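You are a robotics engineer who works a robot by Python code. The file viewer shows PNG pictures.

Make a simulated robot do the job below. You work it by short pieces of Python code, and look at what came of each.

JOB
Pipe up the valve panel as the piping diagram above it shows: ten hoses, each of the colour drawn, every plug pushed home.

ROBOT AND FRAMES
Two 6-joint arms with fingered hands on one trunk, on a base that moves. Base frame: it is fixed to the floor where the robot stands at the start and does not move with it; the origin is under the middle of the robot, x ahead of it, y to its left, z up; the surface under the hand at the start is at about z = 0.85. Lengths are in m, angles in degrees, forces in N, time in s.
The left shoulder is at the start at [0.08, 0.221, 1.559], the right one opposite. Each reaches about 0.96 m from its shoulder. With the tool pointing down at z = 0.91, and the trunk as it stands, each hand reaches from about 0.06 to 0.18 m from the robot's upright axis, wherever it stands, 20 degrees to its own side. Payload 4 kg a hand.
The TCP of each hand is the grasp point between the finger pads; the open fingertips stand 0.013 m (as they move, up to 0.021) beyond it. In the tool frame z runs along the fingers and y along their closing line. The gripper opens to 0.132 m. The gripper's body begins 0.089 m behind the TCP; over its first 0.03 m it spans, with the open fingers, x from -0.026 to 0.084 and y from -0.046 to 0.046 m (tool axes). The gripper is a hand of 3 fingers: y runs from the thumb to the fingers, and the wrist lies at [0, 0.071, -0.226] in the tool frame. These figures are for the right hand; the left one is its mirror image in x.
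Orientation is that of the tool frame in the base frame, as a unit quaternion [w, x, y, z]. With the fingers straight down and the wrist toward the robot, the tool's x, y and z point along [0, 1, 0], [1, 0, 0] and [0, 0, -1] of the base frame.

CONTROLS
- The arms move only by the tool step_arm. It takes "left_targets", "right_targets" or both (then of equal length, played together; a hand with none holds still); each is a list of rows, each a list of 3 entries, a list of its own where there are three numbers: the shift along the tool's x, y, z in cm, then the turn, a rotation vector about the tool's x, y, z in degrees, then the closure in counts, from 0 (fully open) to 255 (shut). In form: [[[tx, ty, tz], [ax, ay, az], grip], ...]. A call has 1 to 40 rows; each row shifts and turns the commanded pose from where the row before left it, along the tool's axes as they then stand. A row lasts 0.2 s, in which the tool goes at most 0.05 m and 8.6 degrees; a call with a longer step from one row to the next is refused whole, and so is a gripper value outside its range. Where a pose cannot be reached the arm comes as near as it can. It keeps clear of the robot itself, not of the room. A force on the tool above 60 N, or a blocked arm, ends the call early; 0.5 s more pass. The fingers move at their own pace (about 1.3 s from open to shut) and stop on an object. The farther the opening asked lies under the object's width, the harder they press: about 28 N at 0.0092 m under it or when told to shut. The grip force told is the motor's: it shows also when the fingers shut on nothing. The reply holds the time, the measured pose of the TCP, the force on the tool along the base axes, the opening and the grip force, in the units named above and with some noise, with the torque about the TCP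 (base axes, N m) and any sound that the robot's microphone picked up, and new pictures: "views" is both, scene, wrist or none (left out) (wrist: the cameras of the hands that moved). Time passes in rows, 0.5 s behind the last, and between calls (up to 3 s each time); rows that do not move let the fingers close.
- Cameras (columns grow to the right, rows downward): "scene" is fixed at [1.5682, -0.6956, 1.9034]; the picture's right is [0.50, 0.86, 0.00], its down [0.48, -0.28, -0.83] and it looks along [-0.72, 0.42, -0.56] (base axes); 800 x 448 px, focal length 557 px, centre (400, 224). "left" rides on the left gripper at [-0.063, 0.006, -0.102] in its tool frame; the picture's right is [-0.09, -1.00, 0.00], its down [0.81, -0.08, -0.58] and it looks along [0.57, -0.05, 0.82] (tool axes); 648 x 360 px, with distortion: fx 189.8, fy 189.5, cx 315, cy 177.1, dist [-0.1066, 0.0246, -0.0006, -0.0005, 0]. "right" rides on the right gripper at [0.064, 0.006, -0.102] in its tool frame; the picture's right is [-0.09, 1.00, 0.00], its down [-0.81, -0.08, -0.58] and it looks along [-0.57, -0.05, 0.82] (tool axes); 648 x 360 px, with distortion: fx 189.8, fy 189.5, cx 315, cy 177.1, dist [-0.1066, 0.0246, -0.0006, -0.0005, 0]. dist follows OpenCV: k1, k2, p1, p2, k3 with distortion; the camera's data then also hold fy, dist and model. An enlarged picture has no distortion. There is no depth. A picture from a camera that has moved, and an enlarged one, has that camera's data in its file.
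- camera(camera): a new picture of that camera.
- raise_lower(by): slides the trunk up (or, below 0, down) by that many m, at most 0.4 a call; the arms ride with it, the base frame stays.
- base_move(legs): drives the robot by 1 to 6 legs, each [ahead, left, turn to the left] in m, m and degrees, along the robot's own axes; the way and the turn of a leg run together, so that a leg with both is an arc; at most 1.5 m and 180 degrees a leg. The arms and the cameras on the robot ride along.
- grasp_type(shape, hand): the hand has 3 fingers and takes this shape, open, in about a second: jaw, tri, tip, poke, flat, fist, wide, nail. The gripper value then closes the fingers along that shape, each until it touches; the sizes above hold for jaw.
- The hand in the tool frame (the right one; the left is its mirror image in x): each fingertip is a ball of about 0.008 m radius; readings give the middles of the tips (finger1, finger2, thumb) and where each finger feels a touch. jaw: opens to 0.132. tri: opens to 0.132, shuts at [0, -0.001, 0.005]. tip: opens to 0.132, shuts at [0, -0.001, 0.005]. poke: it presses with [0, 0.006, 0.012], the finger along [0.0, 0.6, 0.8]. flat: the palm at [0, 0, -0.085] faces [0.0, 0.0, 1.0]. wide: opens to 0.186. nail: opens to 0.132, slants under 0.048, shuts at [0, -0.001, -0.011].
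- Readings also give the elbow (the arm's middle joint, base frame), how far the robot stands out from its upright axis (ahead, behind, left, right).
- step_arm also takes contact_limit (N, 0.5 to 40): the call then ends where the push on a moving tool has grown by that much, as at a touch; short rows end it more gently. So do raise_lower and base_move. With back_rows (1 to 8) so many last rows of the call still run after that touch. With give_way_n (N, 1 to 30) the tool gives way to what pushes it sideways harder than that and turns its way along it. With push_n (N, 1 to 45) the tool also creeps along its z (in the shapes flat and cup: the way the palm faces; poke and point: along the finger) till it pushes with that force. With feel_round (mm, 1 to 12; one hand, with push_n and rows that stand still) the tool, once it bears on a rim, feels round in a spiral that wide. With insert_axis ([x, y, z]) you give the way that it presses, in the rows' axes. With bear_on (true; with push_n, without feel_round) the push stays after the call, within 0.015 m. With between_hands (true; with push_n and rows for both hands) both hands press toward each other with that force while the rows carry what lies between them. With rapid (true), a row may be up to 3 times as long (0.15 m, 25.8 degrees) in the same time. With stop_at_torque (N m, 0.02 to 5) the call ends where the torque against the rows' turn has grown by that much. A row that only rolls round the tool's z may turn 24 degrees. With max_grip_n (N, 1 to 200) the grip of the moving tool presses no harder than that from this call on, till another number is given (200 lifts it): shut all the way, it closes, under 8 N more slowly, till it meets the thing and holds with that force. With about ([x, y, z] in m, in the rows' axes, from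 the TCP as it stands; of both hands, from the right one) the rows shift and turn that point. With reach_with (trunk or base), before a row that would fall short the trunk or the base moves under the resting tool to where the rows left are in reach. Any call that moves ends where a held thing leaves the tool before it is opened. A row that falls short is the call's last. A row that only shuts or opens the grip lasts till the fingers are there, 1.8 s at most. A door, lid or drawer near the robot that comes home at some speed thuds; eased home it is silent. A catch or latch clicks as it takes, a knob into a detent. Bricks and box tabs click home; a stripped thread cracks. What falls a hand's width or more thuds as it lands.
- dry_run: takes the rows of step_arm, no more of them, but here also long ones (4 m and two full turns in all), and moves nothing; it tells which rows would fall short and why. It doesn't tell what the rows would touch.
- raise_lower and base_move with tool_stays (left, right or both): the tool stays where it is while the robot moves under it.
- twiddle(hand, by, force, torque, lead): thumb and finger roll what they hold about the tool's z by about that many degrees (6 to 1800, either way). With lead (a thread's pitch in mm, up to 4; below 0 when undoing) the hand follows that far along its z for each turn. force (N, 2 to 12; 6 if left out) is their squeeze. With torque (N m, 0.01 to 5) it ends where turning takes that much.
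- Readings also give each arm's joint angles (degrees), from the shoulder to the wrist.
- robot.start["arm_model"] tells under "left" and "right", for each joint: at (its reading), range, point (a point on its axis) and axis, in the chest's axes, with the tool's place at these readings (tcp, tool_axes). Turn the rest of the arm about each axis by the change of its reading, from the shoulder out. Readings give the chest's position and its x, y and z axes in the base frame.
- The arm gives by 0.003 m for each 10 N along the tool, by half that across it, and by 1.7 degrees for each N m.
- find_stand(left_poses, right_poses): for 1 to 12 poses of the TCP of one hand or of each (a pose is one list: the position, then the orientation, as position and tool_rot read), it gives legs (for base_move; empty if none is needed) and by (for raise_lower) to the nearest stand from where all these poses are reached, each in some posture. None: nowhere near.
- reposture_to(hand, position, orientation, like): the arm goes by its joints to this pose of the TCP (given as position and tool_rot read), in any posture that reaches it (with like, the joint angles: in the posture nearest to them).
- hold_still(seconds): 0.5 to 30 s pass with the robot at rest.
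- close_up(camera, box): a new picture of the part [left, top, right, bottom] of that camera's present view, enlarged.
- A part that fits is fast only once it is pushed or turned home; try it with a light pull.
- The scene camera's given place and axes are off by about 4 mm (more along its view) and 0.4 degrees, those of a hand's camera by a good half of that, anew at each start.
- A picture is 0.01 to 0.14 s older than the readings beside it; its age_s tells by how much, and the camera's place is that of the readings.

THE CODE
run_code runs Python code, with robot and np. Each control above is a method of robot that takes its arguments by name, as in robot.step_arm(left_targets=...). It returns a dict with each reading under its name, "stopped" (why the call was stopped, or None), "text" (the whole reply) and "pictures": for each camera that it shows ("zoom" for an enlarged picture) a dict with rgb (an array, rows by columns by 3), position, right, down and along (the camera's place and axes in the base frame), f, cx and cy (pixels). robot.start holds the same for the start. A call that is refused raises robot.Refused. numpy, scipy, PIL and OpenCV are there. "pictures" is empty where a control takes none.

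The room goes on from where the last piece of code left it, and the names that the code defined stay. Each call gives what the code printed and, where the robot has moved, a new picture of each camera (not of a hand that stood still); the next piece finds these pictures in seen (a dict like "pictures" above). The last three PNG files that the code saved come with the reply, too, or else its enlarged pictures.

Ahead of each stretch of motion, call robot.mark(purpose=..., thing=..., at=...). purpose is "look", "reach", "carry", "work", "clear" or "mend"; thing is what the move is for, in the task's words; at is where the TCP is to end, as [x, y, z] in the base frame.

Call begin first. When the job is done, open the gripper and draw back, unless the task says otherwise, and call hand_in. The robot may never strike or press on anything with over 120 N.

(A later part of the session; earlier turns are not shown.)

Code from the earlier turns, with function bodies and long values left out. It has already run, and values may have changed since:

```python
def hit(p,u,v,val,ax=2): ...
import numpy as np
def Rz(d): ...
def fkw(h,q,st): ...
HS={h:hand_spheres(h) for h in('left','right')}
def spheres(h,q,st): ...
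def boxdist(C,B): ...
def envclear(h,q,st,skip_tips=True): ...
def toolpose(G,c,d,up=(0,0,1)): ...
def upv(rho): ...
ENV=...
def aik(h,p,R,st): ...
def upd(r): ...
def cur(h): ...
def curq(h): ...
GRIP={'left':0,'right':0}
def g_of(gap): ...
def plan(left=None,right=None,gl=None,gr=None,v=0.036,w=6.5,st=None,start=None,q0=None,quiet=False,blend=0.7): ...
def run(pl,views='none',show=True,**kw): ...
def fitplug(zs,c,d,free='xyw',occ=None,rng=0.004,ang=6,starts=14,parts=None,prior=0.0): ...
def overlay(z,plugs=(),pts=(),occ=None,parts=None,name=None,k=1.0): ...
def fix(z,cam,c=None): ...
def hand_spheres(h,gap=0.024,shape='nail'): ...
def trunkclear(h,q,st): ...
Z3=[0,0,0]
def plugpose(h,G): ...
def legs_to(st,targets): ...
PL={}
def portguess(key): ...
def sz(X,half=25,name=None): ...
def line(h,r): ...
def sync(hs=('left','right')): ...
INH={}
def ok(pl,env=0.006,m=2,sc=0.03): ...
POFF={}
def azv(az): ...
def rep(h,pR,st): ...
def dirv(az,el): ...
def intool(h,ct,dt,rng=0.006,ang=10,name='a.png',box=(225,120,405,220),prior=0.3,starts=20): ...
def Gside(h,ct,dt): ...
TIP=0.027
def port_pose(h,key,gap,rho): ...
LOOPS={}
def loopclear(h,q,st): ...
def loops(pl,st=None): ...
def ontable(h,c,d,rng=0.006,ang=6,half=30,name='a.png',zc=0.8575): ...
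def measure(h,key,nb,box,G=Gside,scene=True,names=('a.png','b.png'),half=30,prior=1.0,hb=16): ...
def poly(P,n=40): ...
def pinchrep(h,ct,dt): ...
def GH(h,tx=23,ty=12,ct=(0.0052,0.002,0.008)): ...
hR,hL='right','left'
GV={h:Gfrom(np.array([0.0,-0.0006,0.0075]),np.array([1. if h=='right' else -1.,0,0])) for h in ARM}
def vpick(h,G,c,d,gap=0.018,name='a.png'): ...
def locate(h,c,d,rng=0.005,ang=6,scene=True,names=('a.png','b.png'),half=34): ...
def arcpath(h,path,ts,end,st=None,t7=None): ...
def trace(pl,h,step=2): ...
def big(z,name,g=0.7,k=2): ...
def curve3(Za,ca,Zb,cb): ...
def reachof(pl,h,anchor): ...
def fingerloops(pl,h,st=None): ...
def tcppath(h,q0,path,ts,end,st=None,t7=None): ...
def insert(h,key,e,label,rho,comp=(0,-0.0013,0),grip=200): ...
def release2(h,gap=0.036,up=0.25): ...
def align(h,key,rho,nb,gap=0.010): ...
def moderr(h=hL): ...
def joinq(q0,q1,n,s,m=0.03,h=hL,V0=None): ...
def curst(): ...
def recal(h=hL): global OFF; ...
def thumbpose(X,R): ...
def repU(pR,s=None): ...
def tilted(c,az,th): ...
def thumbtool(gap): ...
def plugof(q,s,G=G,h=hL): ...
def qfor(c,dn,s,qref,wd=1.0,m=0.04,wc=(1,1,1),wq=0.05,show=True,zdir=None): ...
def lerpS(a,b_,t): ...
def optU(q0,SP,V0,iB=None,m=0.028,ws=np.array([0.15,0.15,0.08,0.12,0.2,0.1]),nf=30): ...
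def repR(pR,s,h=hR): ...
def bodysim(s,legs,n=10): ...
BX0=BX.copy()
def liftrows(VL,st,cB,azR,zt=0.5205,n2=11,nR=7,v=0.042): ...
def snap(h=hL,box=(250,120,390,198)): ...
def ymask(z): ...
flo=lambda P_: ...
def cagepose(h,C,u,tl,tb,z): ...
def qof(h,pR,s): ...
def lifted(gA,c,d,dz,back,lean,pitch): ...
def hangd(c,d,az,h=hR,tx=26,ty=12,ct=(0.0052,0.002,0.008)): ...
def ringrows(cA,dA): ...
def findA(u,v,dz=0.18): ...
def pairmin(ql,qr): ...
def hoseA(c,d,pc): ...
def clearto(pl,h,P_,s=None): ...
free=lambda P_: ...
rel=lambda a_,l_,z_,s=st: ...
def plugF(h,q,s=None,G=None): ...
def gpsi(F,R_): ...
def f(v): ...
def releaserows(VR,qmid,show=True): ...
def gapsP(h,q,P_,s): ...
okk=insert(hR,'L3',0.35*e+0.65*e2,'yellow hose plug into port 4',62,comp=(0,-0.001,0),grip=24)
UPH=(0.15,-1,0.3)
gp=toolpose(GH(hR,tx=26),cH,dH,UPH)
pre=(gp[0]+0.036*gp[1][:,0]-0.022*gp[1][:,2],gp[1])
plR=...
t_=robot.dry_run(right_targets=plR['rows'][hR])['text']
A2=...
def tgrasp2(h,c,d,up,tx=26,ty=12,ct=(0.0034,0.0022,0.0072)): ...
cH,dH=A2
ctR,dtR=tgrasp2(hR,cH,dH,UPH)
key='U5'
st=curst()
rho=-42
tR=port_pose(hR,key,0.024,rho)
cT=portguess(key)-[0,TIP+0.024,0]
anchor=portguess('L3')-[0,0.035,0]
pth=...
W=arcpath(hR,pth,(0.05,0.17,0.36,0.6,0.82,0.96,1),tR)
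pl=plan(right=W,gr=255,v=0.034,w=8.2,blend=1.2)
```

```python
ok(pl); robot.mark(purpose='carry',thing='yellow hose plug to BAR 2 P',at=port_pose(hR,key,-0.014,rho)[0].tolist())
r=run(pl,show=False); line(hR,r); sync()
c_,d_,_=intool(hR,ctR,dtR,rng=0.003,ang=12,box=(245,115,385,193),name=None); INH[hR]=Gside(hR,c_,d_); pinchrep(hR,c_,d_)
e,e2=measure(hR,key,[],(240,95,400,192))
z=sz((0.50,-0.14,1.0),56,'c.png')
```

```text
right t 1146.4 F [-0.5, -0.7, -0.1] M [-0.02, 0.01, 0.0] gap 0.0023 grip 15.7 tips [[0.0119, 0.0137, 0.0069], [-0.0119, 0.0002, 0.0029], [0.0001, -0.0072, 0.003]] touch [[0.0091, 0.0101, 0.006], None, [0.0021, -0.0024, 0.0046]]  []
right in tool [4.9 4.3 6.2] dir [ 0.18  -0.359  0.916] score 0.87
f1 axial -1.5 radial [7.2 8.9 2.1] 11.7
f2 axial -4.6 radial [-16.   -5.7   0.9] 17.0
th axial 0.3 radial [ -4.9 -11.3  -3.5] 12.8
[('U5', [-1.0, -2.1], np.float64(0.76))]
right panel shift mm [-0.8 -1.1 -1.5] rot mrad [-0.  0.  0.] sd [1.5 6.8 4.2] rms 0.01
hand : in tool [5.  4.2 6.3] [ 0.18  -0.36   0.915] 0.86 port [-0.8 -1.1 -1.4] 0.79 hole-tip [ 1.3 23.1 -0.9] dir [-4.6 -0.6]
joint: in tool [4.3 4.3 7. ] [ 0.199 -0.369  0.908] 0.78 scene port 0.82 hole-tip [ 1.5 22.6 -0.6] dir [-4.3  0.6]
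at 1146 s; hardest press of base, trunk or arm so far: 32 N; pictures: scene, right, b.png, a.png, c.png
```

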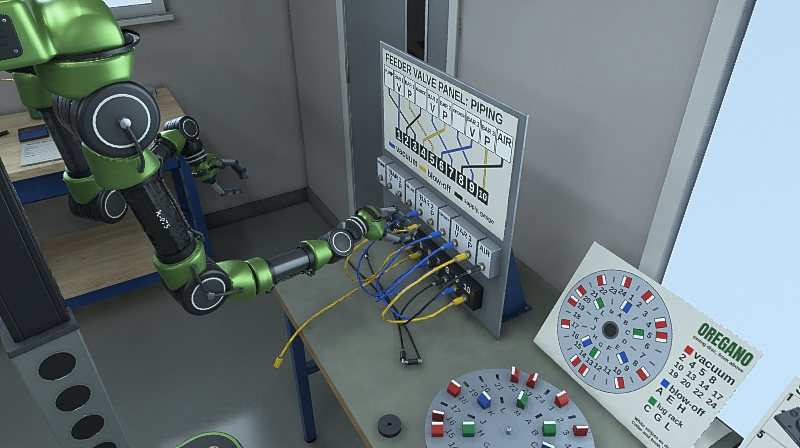

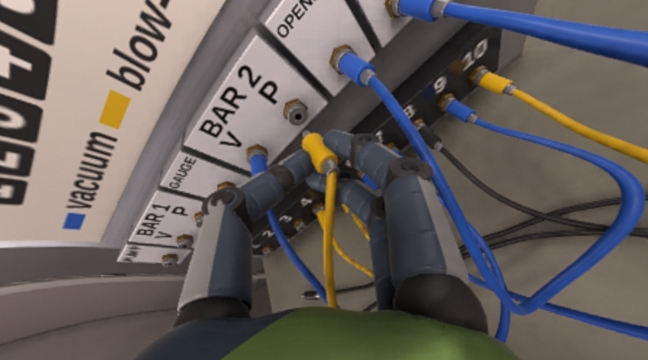

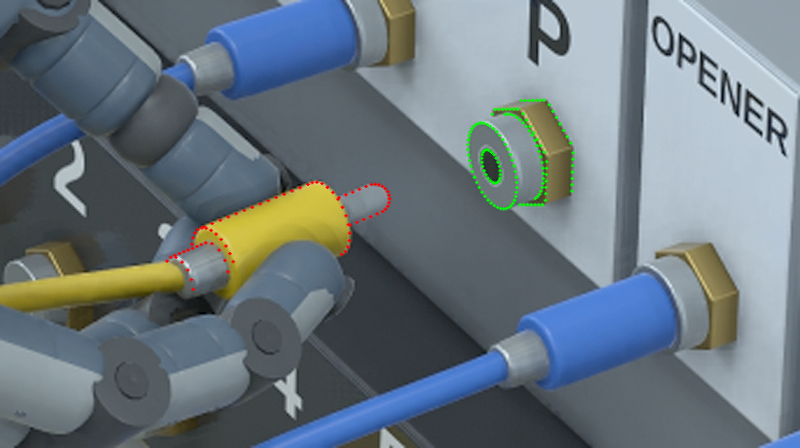

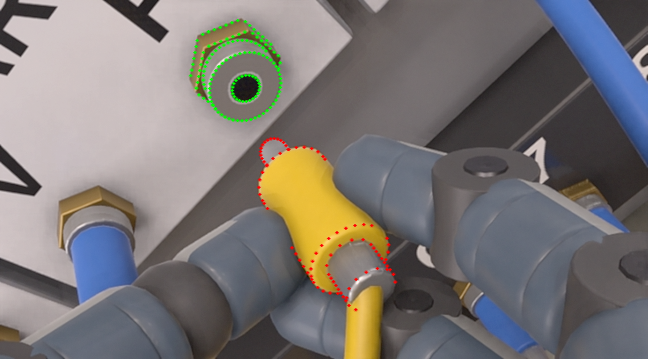

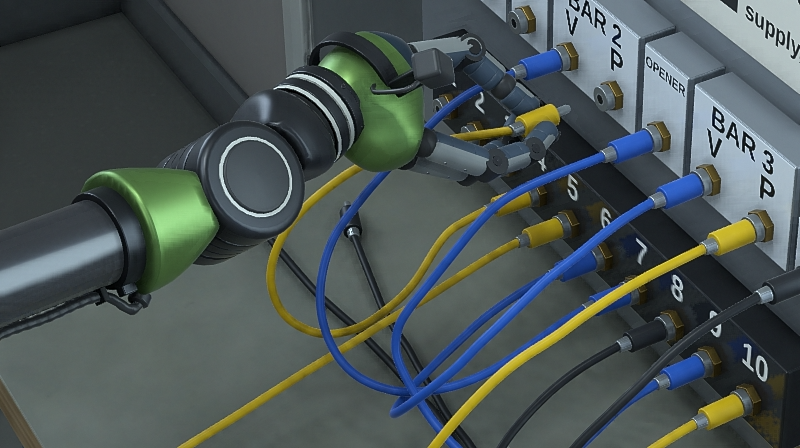

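```python
e,e2=align(hR,key,rho,[]); assert np.abs((e+e2)[[0,2]]/2).max()<0.003 and np.abs(e-e2).max()<0.0025
okk=insert(hR,key,0.4*e+0.6*e2,'yellow hose plug into BAR 2 P',rho,comp=(0,-0.003,0),grip=25); print(okk)
```

```text
Traceback (most recent call last):
  File "code590", line 1, in <module>
    e,e2=align(hR,key,rho,[]); assert np.abs((e+e2)[[0,2]]/2).max()<0.003 and np.abs(e-e2).max()<0.0025
         ~~~~~^^^^^^^^^^^^^^^
  File "code408", line 2, in align
    pl=plan(**{h:[(*port_pose(h,key,gap,rho),'l')]},v=0.008,w=2.0,quiet=True); ok(pl)
                                                                               ~~^^^^
  File "code65", line 5, in ok
    for h in pl['rows']: assert pl['rep'][h]['env'][0]>env and pl['rep'][h]['margin'][0]>m and pl['rep'][h]['jump']<25,pl['rep']
                                ^^^^^^^^^^^^^^^^^^^^^^^^^^^^^^^^^^^^^^^^^^^^^^^^^^^^^^^^^^^^^^^^^^^^^^^^^^^^^^^^^^^^^^
AssertionError: {'right': {'margin': (0.1, 4, 'J3'), 'env': (0.04, 4, 14, 'U5'), 'trunk': 0.103, 'jump': 9}}
at 1146 s; hardest press of base, trunk or arm so far: 32 N; pictures: none, as the robot has not moved
```

```python
st=curst(); print(curq(hR))
for rho_ in(-42,-36,-30,-24,-18): 
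    for gap in (0.01,-0.014):
        a=aik(hR,*port_pose(hR,key,gap,rho_),st); print(rho_,gap,rep(hR,port_pose(hR,key,gap,rho_),st),loopclear(hR,a[0],st) if a else '')
```

```text
[ -3.1   3.9  78.2 137.7 -16.7  -4.5]
-42 0.01 [-6, 7, 74, 164, -15, -31] m0/J3 env 0.040 U5 tr 0.12 (0.022, 'L6', 15, 9)
-42 -0.014 [-5, 11, 69, 162, -16, -29] m2/J3 env 0.017 U5 tr 0.14 (0.018, 'L6', 15, 7)
-36 0.01 [-6, 7, 74, 162, -13, -35] m1/J3 env 0.040 U5 tr 0.12 (0.019, 'L6', 15, 9)
-36 -0.014 [-5, 11, 69, 160, -14, -33] m4/J3 env 0.017 U5 tr 0.14 (0.015, 'L6', 15, 7)
-30 0.01 [-7, 7, 74, 161, -11, -40] m2/J3 env 0.040 U5 tr 0.12 (0.016, 'L6', 15, 9)
-30 -0.014 [-6, 11, 68, 158, -12, -37] m5/J3 env 0.018 U5 tr 0.14 (0.011, 'L6', 16, 7)
-24 0.01 [-7, 7, 73, 161, -8, -45] m3/J3 env 0.040 U5 tr 0.12 (0.014, 'L6', 16, 11)
-24 -0.014 [-6, 11, 68, 158, -10, -42] m6/J3 env 0.018 U5 tr 0.14 (0.007, 'L6', 16, 7)
-18 0.01 [-8, 8, 73, 162, -6, -52] m1/J3 env 0.040 U5 tr 0.12 (0.01, 'L6', 16, 12)
-18 -0.014 [-7, 12, 68, 158, -8, -48] m6/J3 env 0.018 U5 tr 0.14 (0.003, 'L6', 16, 8)
at 1146 s; hardest press of base, trunk or arm so far: 32 N; pictures: none, as the robot has not moved
```

```python
def port_pose2(h,key,gap,rho,yaw):
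    d=azv(90+yaw); return toolpose(INH[h],portguess(key)+POFF.get(key,0)-[0,gap,0]-TIP*d,d,upv(rho))
rho=-44
for gap in (0.01,-0.014):
    a=aik(hR,*port_pose2(hR,key,gap,rho,1.8),st); print(gap,rep(hR,port_pose2(hR,key,gap,rho,1.8),st),loopclear(hR,a[0],st))
pl=plan(right=[(*port_pose2(hR,key,0.010,rho,1.8),'l')],v=0.008,w=1.5,quiet=True); ok(pl)
r=run(pl,show=False); line(hR,r); sync((hR,)); e,e2=measure(hR,key,[],(240,95,400,192),names=('c.png','b.png')); print(curq(hR))
assert np.abs((e+e2)[[0,2]]/2).max()<0.003 and np.abs(e-e2).max()<0.0025
okk=insert(hR,key,0.4*e+0.6*e2,'yellow hose plug into BAR 2 P',rho,comp=(0,-0.003,0),grip=25); print(okk)
```

```text
0.01 [-4, 6, 74, 155, -17, -20] m9/J3 env 0.040 U5 tr 0.12 (0.024, 'L8', 9, 59)
-0.014 [-3, 10, 69, 154, -18, -19] m10/J3 env 0.017 U5 tr 0.14 (0.02, 'L6', 15, 7)
right t 1147.7 F [0.3, -0.1, 0.3] M [0.02, 0.01, 0.0] gap 0.0023 grip 15.3 tips [[0.0119, 0.0137, 0.0069], [-0.0119, 0.0002, 0.0029], [0.0001, -0.0072, 0.003]] touch [[0.0093, 0.0094, 0.0064], None, [0.0017, -0.0024, 0.0041]]  []
[('U5', [-1.1, -1.3], np.float64(0.75))]
right panel shift mm [-1.  -0.7 -0.8] rot mrad [-0.  0.  0.] sd [1.5 6.7 4.3] rms 0.0
hand : in tool [5.  4.2 6.3] [ 0.179 -0.359  0.916] 0.79 port [-1.  -0.7 -0.8] 0.77 hole-tip [-0.1  9.8  1.6] dir [-1.9 -0.3]
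joint: in tool [4.5 4.4 6.5] [ 0.198 -0.37   0.908] 0.75 scene port 0.82 hole-tip [-0.   9.7  1.5] dir [-1.6  1. ]
[ -4.1   6.2  74.5 153.5 -16.5 -19.2]
right t 1150.1 F [-1.5, -1.3, -0.1] M [0.01, 0.01, 0.03] gap 0.0024 grip 15.6 tips [[0.0122, 0.0149, 0.0065], [-0.0119, 0.0002, 0.0029], [0.0005, -0.007, 0.0013]] touch [[0.0098, 0.01, 0.0063], None, [0.0022, -0.0017, 0.0036]] stopped in row 9 (right hand): the force on the tool changed by as muc []
moved [ 0.7 17.2  1.7] stem in about 7.5 rows 9
port [-1.   0.  -1.3] 0.79 | gap mm 6.9 tilt deg x,z [-4.5  0.8] mouth [0.1 0. ] score 0.84 in tool [4.3 4.6 7.3]
right t 1152.6 F [-0.6, -14.5, -0.7] M [-0.01, 0.02, -0.16] gap 0.0037 grip 25.2 tips [[0.0114, 0.016, 0.0073], [-0.0124, -0.0012, 0.0018], [-0.0003, -0.0039, 0.0005]] touch [[0.0086, 0.0121, 0.0068], None, [0.0003, 0.0006, 0.002]]  ['heard: snap']
moved [-2.9 11.3  2. ] ['heard: snap']
True
at 1153 s; hardest press of base, trunk or arm so far: 32 N; pictures: scene, right, c.png, a.png, b.png
```

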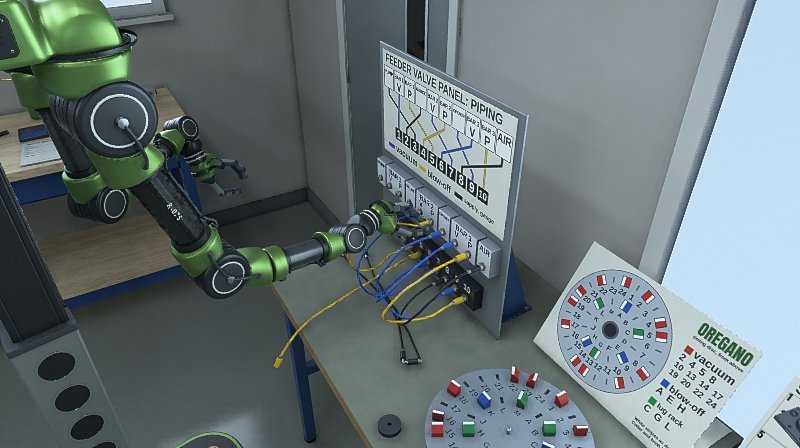

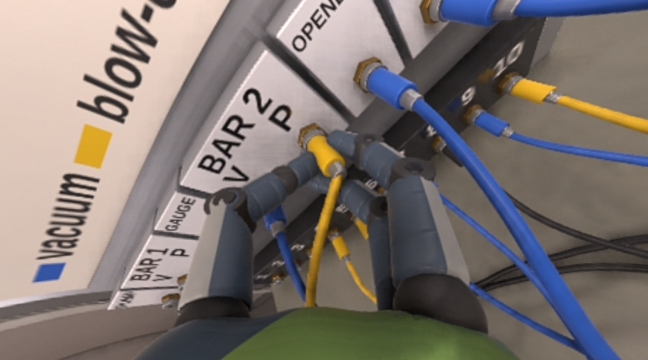

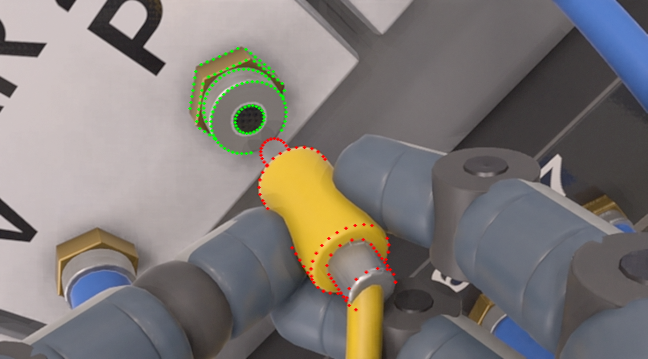

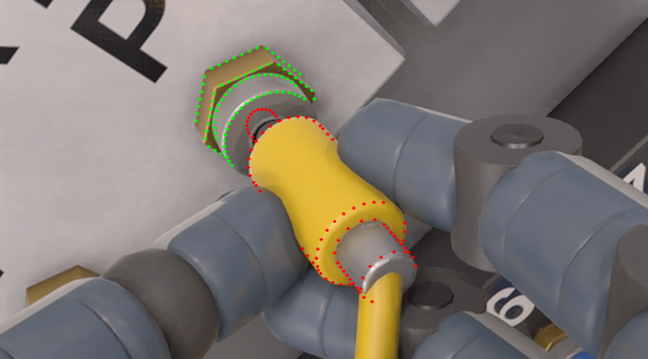

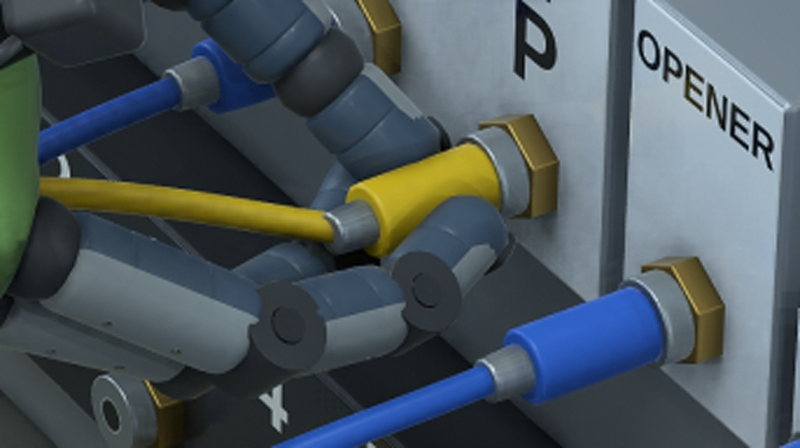

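```python
robot.mark(purpose='clear',thing='yellow hose plug in BAR 2 P',at=[0.54,-0.17,1.17])
release2(hR,0.034,up=0.2); st=curst(); p,R=cur(hR); xs=R[:,0]; print(xs,curq(hR))
W=[(p+0.026*xs+[0,-0.014,0.006],R,'l'),(p+[0.022,-0.05,0.06],R,'l'),(p+[0.01,-0.10,0.09],R,'l')]
plR=plan(right=W,v=0.03,w=7,blend=1.2); fingerloops(plR,hR); loops(plR); print([np.round(q).astype(int).tolist() for q in plR['QQ'][hR]])
if plR['rep'][hR]['margin'][0]>2:
    r=run(plR,show=False); line(hR,r); sync(); z=sz((0.45,-0.14,0.92),75,'b.png'); z2=sz((0.70,-0.19,0.86),40,'a.png')
```

```text
right t 1153.8 F [-0.2, 0.2, 0.8] M [-0.01, -0.01, 0.01] gap 0.0342 grip 0.1 tips [[0.012, 0.0255, 0.0055], [-0.0117, 0.0244, 0.0058], [0.0001, -0.0269, 0.0045]] touch None  []
[0.6749 0.2043 0.7091] [ -3.1  10.2  69.6 151.8 -17.7 -17.7]
right 7 rows {'margin': (15.4, 0, 'J3'), 'env': (0.02, 0, 14, 'U5'), 'trunk': 0.048, 'jump': 17} end [ -6.  -7. 104.  71.  -6.  65.]
arm-arm (0.302, 6)
fingers to loops [11, 15, 25, 41, 62, 79, 85]
right loops (0.011, 'L8', 10, 60) row 0 [11, 15, 25, 41, 62, 79, 86]
[[-3, 10, 71, 149, -17, -14], [-2, 7, 77, 139, -15, -4], [-2, 4, 85, 125, -12, 10], [-2, 0, 92, 110, -10, 25], [-4, -4, 99, 93, -8, 42], [-5, -6, 103, 77, -6, 58], [-6, -7, 104, 71, -6, 65]]
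right t 1155.9 F [-0.5, -0.5, 0.0] M [0.03, 0.02, 0.01] gap 0.034 grip 0.1 tips [[0.012, 0.0255, 0.0055], [-0.0121, 0.0243, 0.0051], [-0.0001, -0.0258, 0.0042]] touch None  []
at 1156 s; hardest press of base, trunk or arm so far: 32 N; pictures: scene, right, b.png, a.png
```

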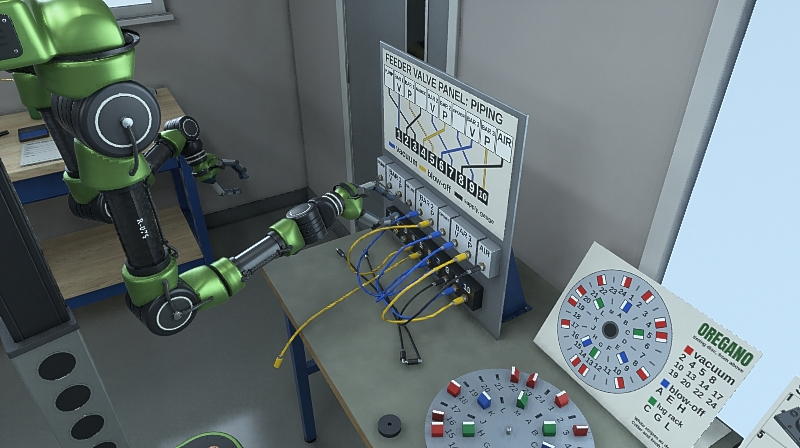

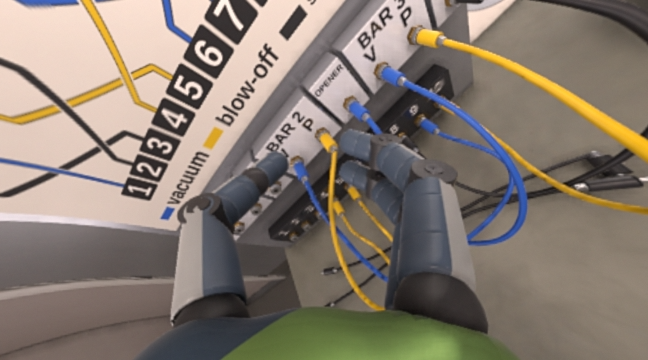

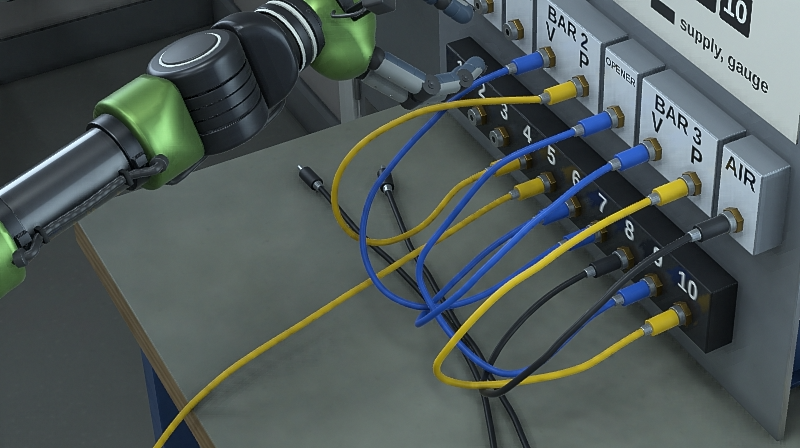

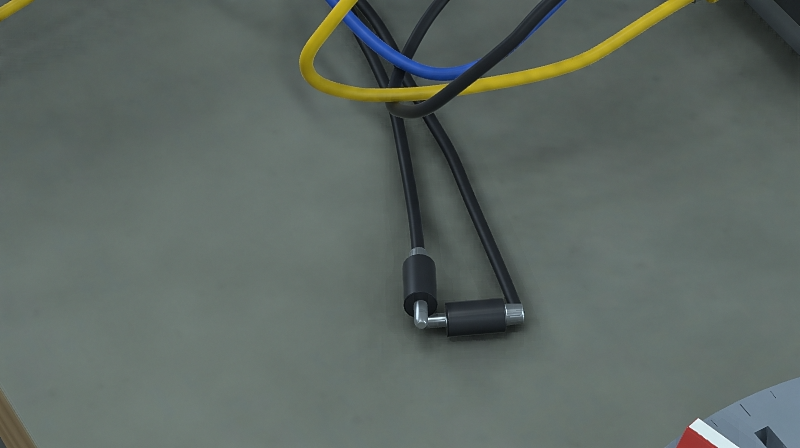

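```python
zb=fix(z,'scene'); zr=robot.close_up(camera=hR,box=[280,120,440,330])['pictures']['zoom']; big(zr,'a.png',0.7,2); zrf=fix(zr,hR); print(zr['rgb'].shape)
z3=sz((0.42,-0.13,0.98),46,'c.png')
```

```text
(359, 648, 3)
at 1156 s; hardest press of base, trunk or arm so far: 32 N; pictures: a.png, c.png
```

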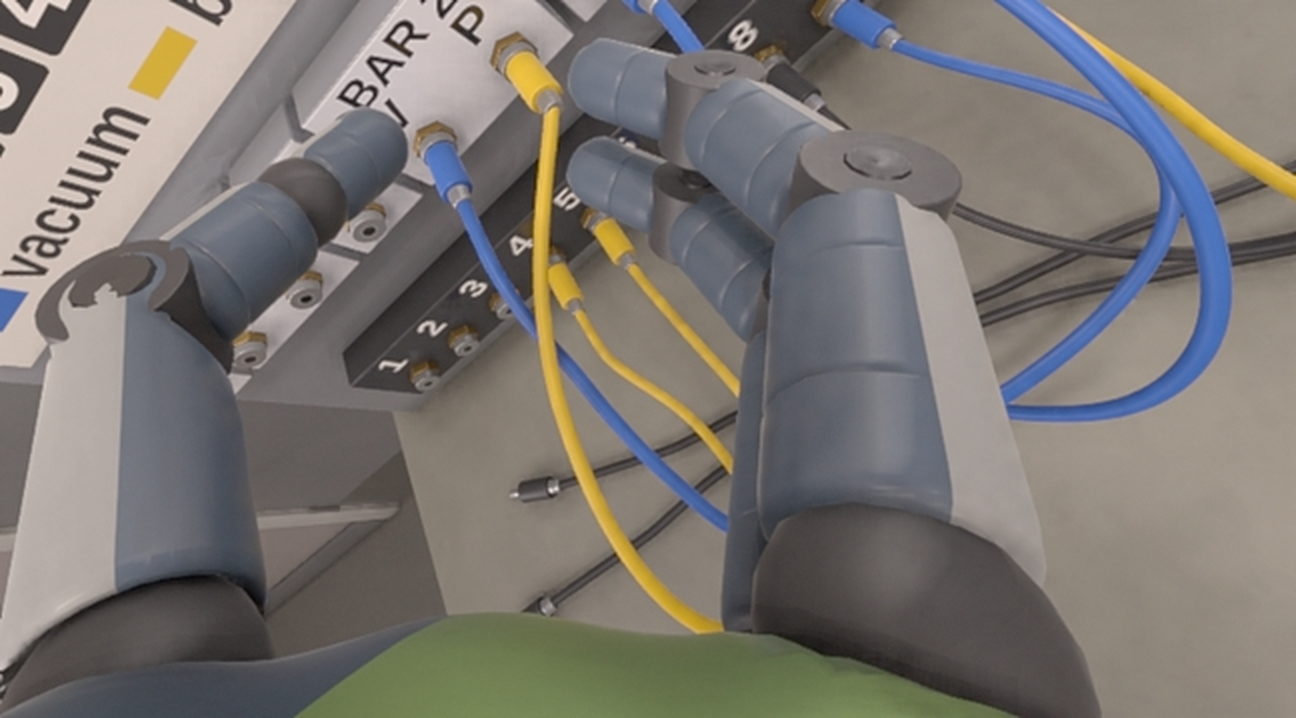

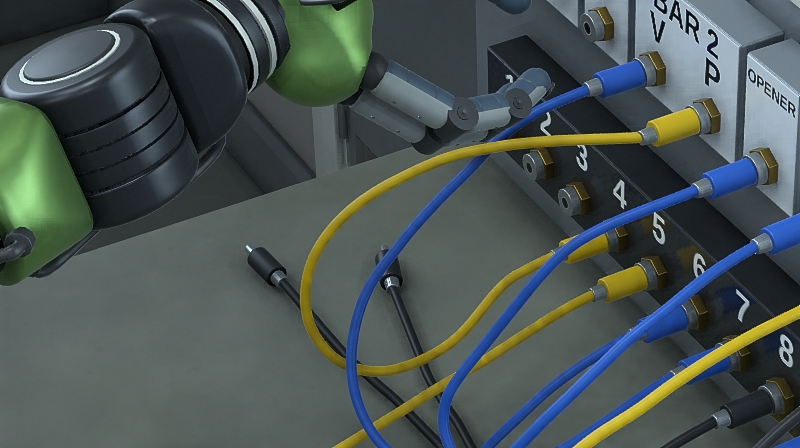

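```python
z3f=fix(z3,'scene')
cs_=np.array([(640,137),(580,139),(520,143),(460,152),(400,176),(350,208),(318,250),(306,295),(316,340),(350,366),(400,368),(450,343),(490,300),(530,268),(565,250)],float)
ca=np.array([(551,115),(543,200),(541,300),(555,395),(590,490),(640,570),(700,622)],float)/2
U_=curve3(zrf,ca,z3f,cs_[:10]); print(U_.round(3))
ca2=np.array([(580,312),(610,360),(660,397),(700,430),(728,462)],float)/2
D_=curve3(zrf,ca2,z3f,cs_[::-1][:7]); print(D_.round(3))
zk=fix(sz((0.30,-0.12,0.8575),24),'scene')
for nm,g,az in (('k2a',hit(z3f,265,264,0.8575,2),180),('k3a',hit(z3f,387,264,0.8575,2),162)):
    f_=fitplug([zk],g,azv(az),'xyw',rng=0.006,ang=15,starts=30); PL[nm]=f_[:2]; print(nm,f_[0].round(4),round(np.degrees(np.arctan2(f_[1][1],f_[1][0]))),round(f_[2],2))
print([hit(zb,u,v,0.853,2).round(3).tolist()[:2] for u,v in ((340,210),(380,255),(420,290),(460,335))],[hit(zb,u,v,0.853,2).round(3).tolist()[:2] for u,v in ((400,220),(420,262),(445,305))])
overlay(zk,[PL['k2a'],PL['k3a']],name='a.png');
```

```text
[[ 0.537 -0.04   1.074  0.   ]
 [ 0.512 -0.063  1.066  0.   ]
 [ 0.486 -0.091  1.057  0.   ]
 [ 0.469 -0.121  1.049  0.   ]
 [ 0.457 -0.152  1.035  0.   ]
 [ 0.452 -0.178  1.018  0.   ]
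 [ 0.46  -0.199  1.009  0.001]]
[[ 0.447 -0.041  0.936  0.   ]
 [ 0.442 -0.07   0.921  0.   ]
 [ 0.455 -0.102  0.916  0.   ]
 [ 0.464 -0.127  0.913  0.   ]
 [ 0.467 -0.147  0.914  0.   ]]
k2a [ 0.2718 -0.15    0.8575] -176 0.63
k3a [ 0.3149 -0.0845  0.8575] 160 0.58
[[0.33, -0.145], [0.415, -0.143], [0.481, -0.134], [0.556, -0.133]] [[0.376, -0.1], [0.445, -0.114], [0.513, -0.124]]
at 1156 s; hardest press of base, trunk or arm so far: 32 N; pictures: a.png
```

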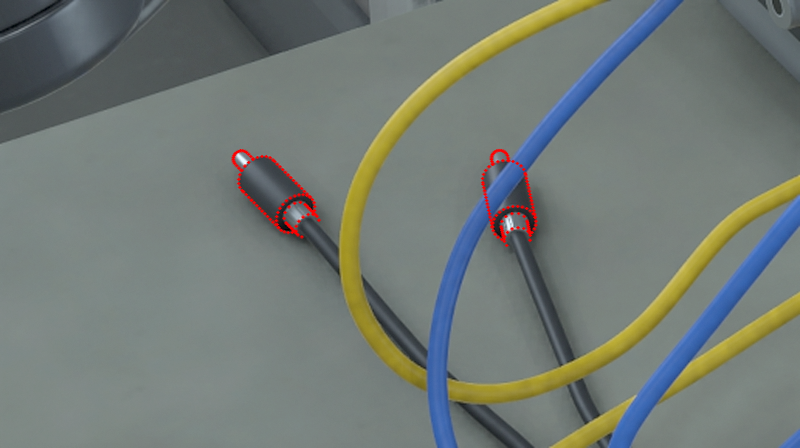

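```python
LOOPS['L3']=poly([(0.445,-0.005,0.934)]+[tuple(x_[:3]) for x_ in D_]+[(0.466,-0.185,0.93),(0.46,-0.208,0.97)]+[tuple(x_[:3]) for x_ in U_[::-1]]+[(0.539,-0.005,1.074)],90)
BX=BX0.copy(); HS[hR]=hand_spheres(hR,0.021,'jaw'); ck,dk=PL['k2a']; gK=toolpose(GV[hR],ck,dk)
cE=np.array([0.138,-0.175,0.8575]); dE=azv(190); gE=toolpose(GV[hR],cE,dE); dE2=dirv(190,-10); gX=toolpose(GH(hR,tx=30,ct=(0.0034,0.0022,0.0072)),cE-[0,0,0.005],dE2,(0,0,1))
print(gX[1].round(2))
for zt in (1.58,1.54,1.50):
    for bx,by,hd in ((0.27,-0.72,101),(0.22,-0.73,101),(0.30,-0.70,105),(0.25,-0.76,105),(0.32,-0.72,115)):
        s=(bx,by,hd,zt); print(zt,bx,by,hd,'|',rep(hR,gK,s),'|',rep(hR,gE,s)[:36],'|',rep(hR,gX,s))
```

```text
[[-0.63 -0.01 -0.78]
 [-0.11  0.99  0.07]
 [ 0.77  0.13 -0.62]]
1.58 0.27 -0.72 101 | none | none | none
1.58 0.22 -0.73 101 | none | none | none
1.58 0.3 -0.7 105 | none | none | none
1.58 0.25 -0.76 105 | none | none | none
1.58 0.32 -0.72 115 | [0, 35, 25, 13, -98, 18] m17/J4 env 0.014 table tr 0.28 | none | none
1.54 0.27 -0.72 101 | [-10, 40, 24, 11, -102, 16] m13/J4 env 0.014 table tr 0.28 | none | none
1.54 0.22 -0.73 101 | [-5, 37, 30, 8, -106, 12] m9/J4 env 0.014 table tr 0.28 | none | none
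1.54 0.3 -0.7 105 | [-10, 31, 40, 14, -108, 21] m6/J4 env 0.014 table tr 0.24 | none | [-6, 29, 26, 50, -87, -20] m23/J2 env 0.005 table tr 0.24
1.54 0.25 -0.76 105 | none | none | none
1.54 0.32 -0.72 115 | [0, 27, 46, 14, -111, 22] m4/J4 env 0.014 table tr 0.24 | none | [4, 24, 35, 49, -89, -17] m25/J4 env 0.005 table tr 0.22
1.5 0.27 -0.72 101 | [-10, 33, 44, 12, -115, 19] m0/J4 env 0.014 table tr 0.25 | none | [-7, 27, 37, 48, -96, -15] m19/J4 env 0.005 table tr 0.23
1.5 0.22 -0.73 101 | [-5, 31, 47, 9, -117, 14] m-2/J4 env 0.014 table tr 0.25 | [-19, 42, 28, 14, -107, 20] m7/J4 en | [-1, 26, 39, 45, -100, -18] m15/J4 env 0.005 table tr 0.23
1.5 0.3 -0.7 105 | [-10, 27, 53, 15, -118, 24] m-2/J4 env 0.014 table tr 0.22 | [-23, 44, 24, 18, -103, 27] m11/J4 e | [-6, 21, 48, 50, -96, -10] m19/J4 env 0.005 table tr 0.19
1.5 0.25 -0.76 105 | [-3, 37, 36, 10, -112, 15] m2/J4 env 0.014 table tr 0.28 | none | [1, 34, 25, 45, -95, -21] m20/J4 env 0.005 table tr 0.27
1.5 0.32 -0.72 115 | [0, 24, 58, 15, -119, 24] m-4/J4 env 0.014 table tr 0.22 | [-14, 38, 35, 19, -108, 29] m6/J4 en | [4, 18, 52, 50, -97, -9] m18/J4 env 0.005 table tr 0.19
at 1156 s; hardest press of base, trunk or arm so far: 32 N; pictures: none, as the robot has not moved
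```

```python
st=curst(); cE=np.array([0.135,-0.235,0.8575]); azE=205; gE=toolpose(GV[hR],cE,azv(azE)); gX=toolpose(GH(hR,tx=32,ct=(0.0034,0.0022,0.0072)),cE-[0,0,0.006],dirv(azE,-12),(0,0,1))
for s in ((0.29,-0.70,110,1.545),(0.28,-0.715,108,1.545),(0.27,-0.72,106,1.54)):
    print(s,'|',rep(hR,(gK[0]+[0,0,0.022],gK[1]),s),'|',rep(hR,gK,s),'|',rep(hR,gE,s),'|',rep(hR,gX,s))
SK=(0.28,-0.715,108,1.545)
def simdrive(s0,legs,qs,n=8):
    x,y,h_,z_=s0; o=[]
    for a_,b_,t in legs:
        for k in range(n):
            d=Rz(h_+t/n/2)@np.array([a_/n,b_/n,0]); x+=d[0];y+=d[1];h_+=t/n; s=(x,y,h_,z_); o.append(min(min(int(envclear(h,qs[h],s)[0]*1e3),int(loopclear(h,qs[h],s)[0]*1e3)) for h in qs))
    return o
legs=legs_to(st,[SK[:3]]); print(legs)
for qT in ([-5,8,100,14,-90,20],[-8,12,92,12,-95,20],[-5,5,105,14,-95,20]):
    qT=np.array(qT,float); s0=(*st[:3],SK[3]); print(qT,fkw(hR,qT,s0)[0].round(3),fkw(hR,qT,SK)[0].round(3),simdrive(s0,legs,{hR:qT,hL:curq(hL)}))
C_,r_=spheres(hR,qof(hR,(gK[0]+[0,0,0.022],gK[1]),SK),SK); D=boxdist(C_,np.array([ENV[k] for k in ENV if k!='table']))-r_[:,None]; i,j=np.unravel_index(D.argmin(),D.shape); print(D.min(),i,[k for k in ENV if k!='table'][j])
```

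```text
(0.29, -0.7, 110, 1.545) | [-3, 23, 55, 14, -116, 21] m-1/J4 env 0.030 U0 tr 0.21 | [-3, 25, 49, 13, -112, 20] m3/J4 env 0.014 table tr 0.22 | [-24, 29, 43, 13, -110, 19] m5/J4 env 0.036 table tr 0.21 | [-4, 19, 45, 40, -99, -20] m15/J4 env 0.009 table tr 0.18
(0.28, -0.715, 108, 1.545) | [-4, 27, 49, 13, -114, 19] m0/J4 env 0.031 U0 tr 0.23 | [-4, 30, 41, 12, -109, 18] m6/J4 env 0.014 table tr 0.25 | [-24, 32, 37, 11, -107, 17] m7/J4 env 0.036 table tr 0.23 | [-4, 23, 37, 39, -98, -23] m17/J4 env 0.009 table tr 0.21
(0.27, -0.72, 106, 1.54) | [-5, 29, 47, 12, -114, 18] m0/J4 env 0.031 U0 tr 0.24 | [-5, 32, 39, 12, -109, 17] m6/J4 env 0.014 table tr 0.25 | [-25, 33, 36, 11, -108, 15] m7/J4 env 0.035 table tr 0.23 | [-5, 25, 36, 38, -98, -23] m16/J4 env 0.009 table tr 0.22
[[0.125, 0.1565, 7.07]]
[ -5.   8. 100.  14. -90.  20.] [ 0.484 -0.129  1.066] [ 0.22  -0.049  1.066] [7, 32, 58, 68, 59, 49, 40, 34]
[ -8.  12.  92.  12. -95.  20.] [ 0.462 -0.138  1.028] [ 0.199 -0.061  1.028] [8, 36, 67, 74, 64, 57, 47, 48]
[ -5.   5. 105.  14. -95.  20.] [ 0.492 -0.16   1.067] [ 0.23  -0.079  1.067] [6, 26, 53, 81, 88, 78, 70, 61]
0.030646658328350146 28 U0
at 1156 s; hardest press of base, trunk or arm so far: 32 N; pictures: none, as the robot has not moved
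```

```python
SK=(0.28,-0.715,108,1.552); qT=np.array([-9,0,118,22,-84,26.]); s0=(*st[:3],SK[3]); print(fkw(hR,qT,st)[0],fkw(hR,qT,SK)[0],trunkclear(hR,qT,st))
sd=simdrive(s0,legs,{hR:qT,hL:curq(hL)}); print(sd)
pl=plan(right=[(*fkw(hR,qT,st)[:2],'j')],gr=g_of(0.021),v=0.04,w=8.2); loops(pl)
if min(sd)>25 and min(loopclear(hR,q,st)[0] for q in pl['QQ'][hR])>0.025:
    ok(pl); robot.mark(purpose='reach',thing='black hose, near plug lying on the table',at=gK[0].tolist())
    r=run(pl,show=False); line(hR,r); sync()
    r=upd(robot.raise_lower(by=round(float(SK[3]-curst()[3]),3))); assert not r['stopped']
    r=upd(robot.base_move(legs=legs_to(curst(),[SK[:3]]))); print(r['stopped'],r['clock']); sync(); st=recal(hR); print(np.round(st,3))
```

```text
[ 0.439  -0.1757  1.1942] [ 0.1801 -0.1015  1.1691] 0.07752883681031963
[122, 138, 155, 146, 138, 129, 122, 118]
right 16 rows {'margin': (29.0, 15, 'J2'), 'env': (0.138, 0, 0, 'U5'), 'trunk': 0.05, 'jump': 6} end [ -9.  -0. 118.  22. -84.  26.]
arm-arm (0.301, 15)
right loops (0.092, 'L8', 0, 58) row 0 [92, 99, 105, 113, 119, 125, 131, 136, 141, 144, 147, 149, 146, 141, 137, 136]
right t 1159.6 F [0.9, 0.6, 0.1] M [-0.02, 0.02, -0.04] gap 0.0213 grip 0.1 tips [[0.0118, 0.0177, 0.0051], [-0.012, 0.0181, 0.005], [0.0002, -0.0197, 0.0043]] touch None  []
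None 1163.2
model err mm [-0.9  1.1  2. ] deg [ 0.01  0.04 -0.04] elbow [ 0.4501 -0.5403  1.1794] [-0.7  0.5  0.9] q [ -9.   -0.5 118.5  22.2 -84.   26.1]
[  0.28   -0.714 107.734   1.556]
at 1163 s; hardest press of base, trunk or arm so far: 32 N; pictures: scene, right, left
```

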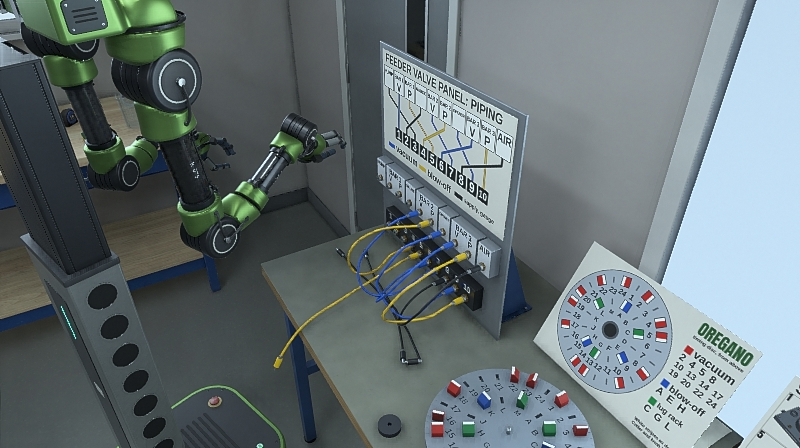

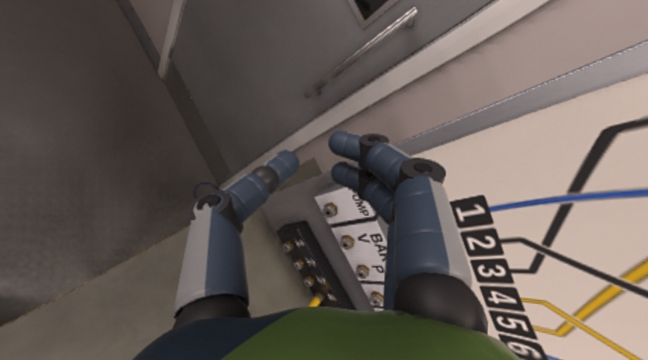

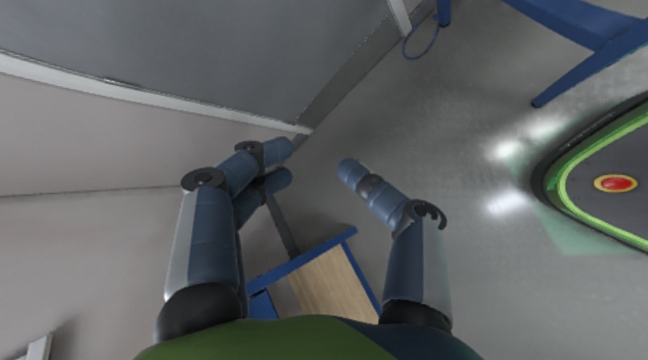

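```python
preK=(gK[0]+[0,0,0.022],gK[1],'j'); qp=qof(hR,preK,st); qm=(curq(hR)+qp)/2; pm,Rm=fkw(hR,qm,st)[:2]
pl=plan(right=[(pm+[0.01,-0.035,0],Rm,'j'),preK],gr=g_of(0.021),v=0.036,w=7,blend=1.5); loops(pl); print([(envclear(hR,q,st)[0].round(3),envclear(hR,q,st)[2]) for q in pl['QQ'][hR][::2]]); t_=robot.dry_run(right_targets=pl['rows'][hR])['text']; print(t_[:80])
if t_.startswith('every row') and pl['rep'][hR]['env'][0]>0.02:
    r=run(pl,show=False); line(hR,r); sync(); st=recal(hR)
    ck,dk=ontable(hR,ck,dk,rng=0.006,ang=8,half=30,name='a.png')
```

```text
right 13 rows {'margin': (3.1, 12, 'J4'), 'env': (0.031, 12, 28, 'U0'), 'trunk': 0.077, 'jump': 9} end [  -4.   29.   45.   12. -112.   19.]
arm-arm (0.299, 4)
right loops (0.131, 'L3', 23, 54) row 12 [237, 225, 210, 196, 182, 170, 159, 151, 145, 141, 136, 132, 131]
[(np.float64(0.116), 'blocks'), (np.float64(0.098), 'U0'), (np.float64(0.087), 'U0'), (np.float64(0.099), 'U0'), (np.float64(0.068), 'table'), (np.float64(0.042), 'table'), (np.float64(0.031), 'U0')]
every row is in reach
right fingertips at the last pose, as now bent (base frame
right t 1166.4 F [-0.6, 0.4, 0.2] M [-0.03, 0.01, -0.03] gap 0.0213 grip 0.0 tips [[0.0118, 0.0177, 0.0051], [-0.012, 0.0181, 0.005], [0.0002, -0.0197, 0.0043]] touch None  []
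model err mm [ 0.7 -1.9 -1.1] deg [-0.16 -0.06 -0.03] elbow [ 0.3839 -0.3746  1.2447] [-0.3 -3.   1.6] q [  -4.2   28.5   45.5   12.7 -112.    19. ]
plug [ 0.2691 -0.1497  0.8575] [-0.998  -0.0627  0.    ] 0.39 | free z [ 0.2708 -0.1497  0.8548] 0.4
at 1166 s; hardest press of base, trunk or arm so far: 32 N; pictures: scene, right, a.png
```

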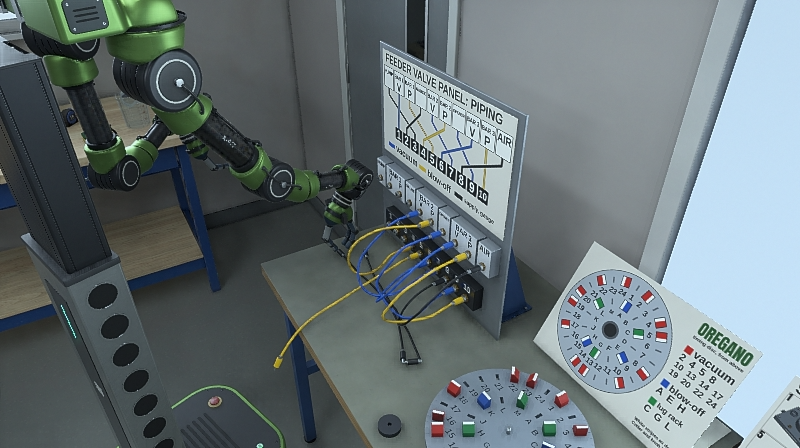

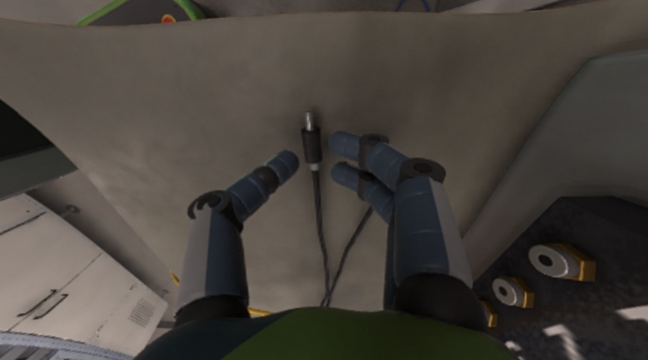

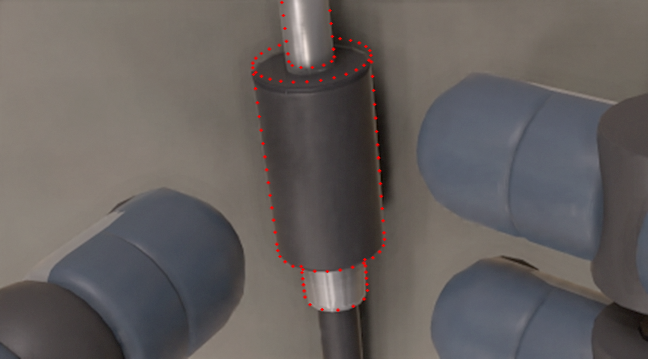

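```python
pr=fix(seen['right'],hR); print([hit(pr,u,v,0.85,2).round(4).tolist() for u,v in ((250,17),(320,14),(400,12),(160,24))])
ct,dt,_=vpick(hR,GV[hR],ck,dk,gap=0.0175,name='b.png')
if abs(ct[0])<0.003 and abs(ct[1])<0.003:
    g=GRIP[hR]; r=upd(robot.step_arm(right_targets=[[[round(float(ct[0])*100,3),0,0],Z3,g],[Z3,Z3,g],[Z3,Z3,255]],push_n=4,max_grip_n=7)); GRIP[hR]=255; line(hR,r); sync((hR,))
    INH[hR]=GV[hR]; c0,d0,_=plugpose(hR,GV[hR]); zc=c0[2]
    W=[(*toolpose(GV[hR],(x_,y_,zc+z_),azv(a_)),'l') for x_,y_,z_,a_ in ((c0[0]-0.012,c0[1]-0.002,0.003,185),(0.215,-0.175,0.003,195),(0.165,-0.207,0.002,203),(0.136,-0.222,-0.003,204))]
    pl=plan(right=W,gr=255,v=0.022,w=4,blend=1.2); print(clearto(pl,hR,np.array([PL['k3a'][0]])))
    robot.mark(purpose='carry',thing='black hose: its plug over the table edge, to be gripped lengthwise',at=pl['end'][hR][0].tolist())
    r=run(pl,show=False); line(hR,r); sync((hR,)); ct,dt,_=intool(hR,(0,0,0.0085),(1,0,0),rng=0.003,ang=8,box=(250,120,390,198),name='a.png')
```

```text
[[0.1873, -0.1843, 0.85], [0.1876, -0.1426, 0.85], [0.1866, -0.0951, 0.85], [0.1869, -0.2411, 0.85]]
right t 1168.5 F [0.1, -0.8, 1.0] M [0.03, 0.02, 0.01] gap 0.0173 grip 0.0 tips [[0.0119, 0.0154, 0.0052], [-0.0124, 0.0156, 0.0043], [0.0003, -0.0176, 0.004]] touch [[0.0112, 0.0154, 0.0133], None, None] stopped in row 8 (right hand): the force on the tool changed by as muc []
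[0.8592 0.8601 0.8604] tcp off [-0.9 -0.1 -0.6]
right in tool [-2.9 -0.7 10.5] dir [ 1.    -0.01   0.007] score 0.47
right t 1169.8 F [-0.87, -0.23, 5.0] M [0.01, -0.03, 0.03] gap 0.0123 grip 6.8 tips [[0.0122, 0.0122, 0.0045], [-0.0117, 0.0118, 0.0048], [-0.0007, -0.0156, 0.0043]] touch [[0.0108, 0.0083, 0.0082], [-0.0125, 0.0079, 0.0087], [-0.0001, -0.01, 0.0071]]  []
right 10 rows {'margin': (8.4, 2, 'J4'), 'env': (0.014, 0, 0, 'table'), 'trunk': 0.244, 'jump': 5} end [-23.  39.  21.  11. -99.  15.]
arm-arm (0.262, 9)
[45, 58, 76, 94, 114, 134, 154, 174, 189, 194]
right t 1172.7 F [0.4, 0.6, -0.1] M [-0.01, -0.01, 0.02] gap 0.0122 grip 6.7 tips [[0.012, 0.0133, 0.0058], [-0.0117, 0.0118, 0.0048], [0.0, -0.014, 0.0029]] touch [[0.0119, 0.0065, 0.0049], [-0.0109, 0.0058, 0.0052], [0.0004, -0.0081, 0.0033]]  []
right in tool [-0.4 -0.2  9.3] dir [1.    0.001 0.007] score 0.52
at 1173 s; hardest press of base, trunk or arm so far: 32 N; pictures: scene, right, b.png, a.png
```

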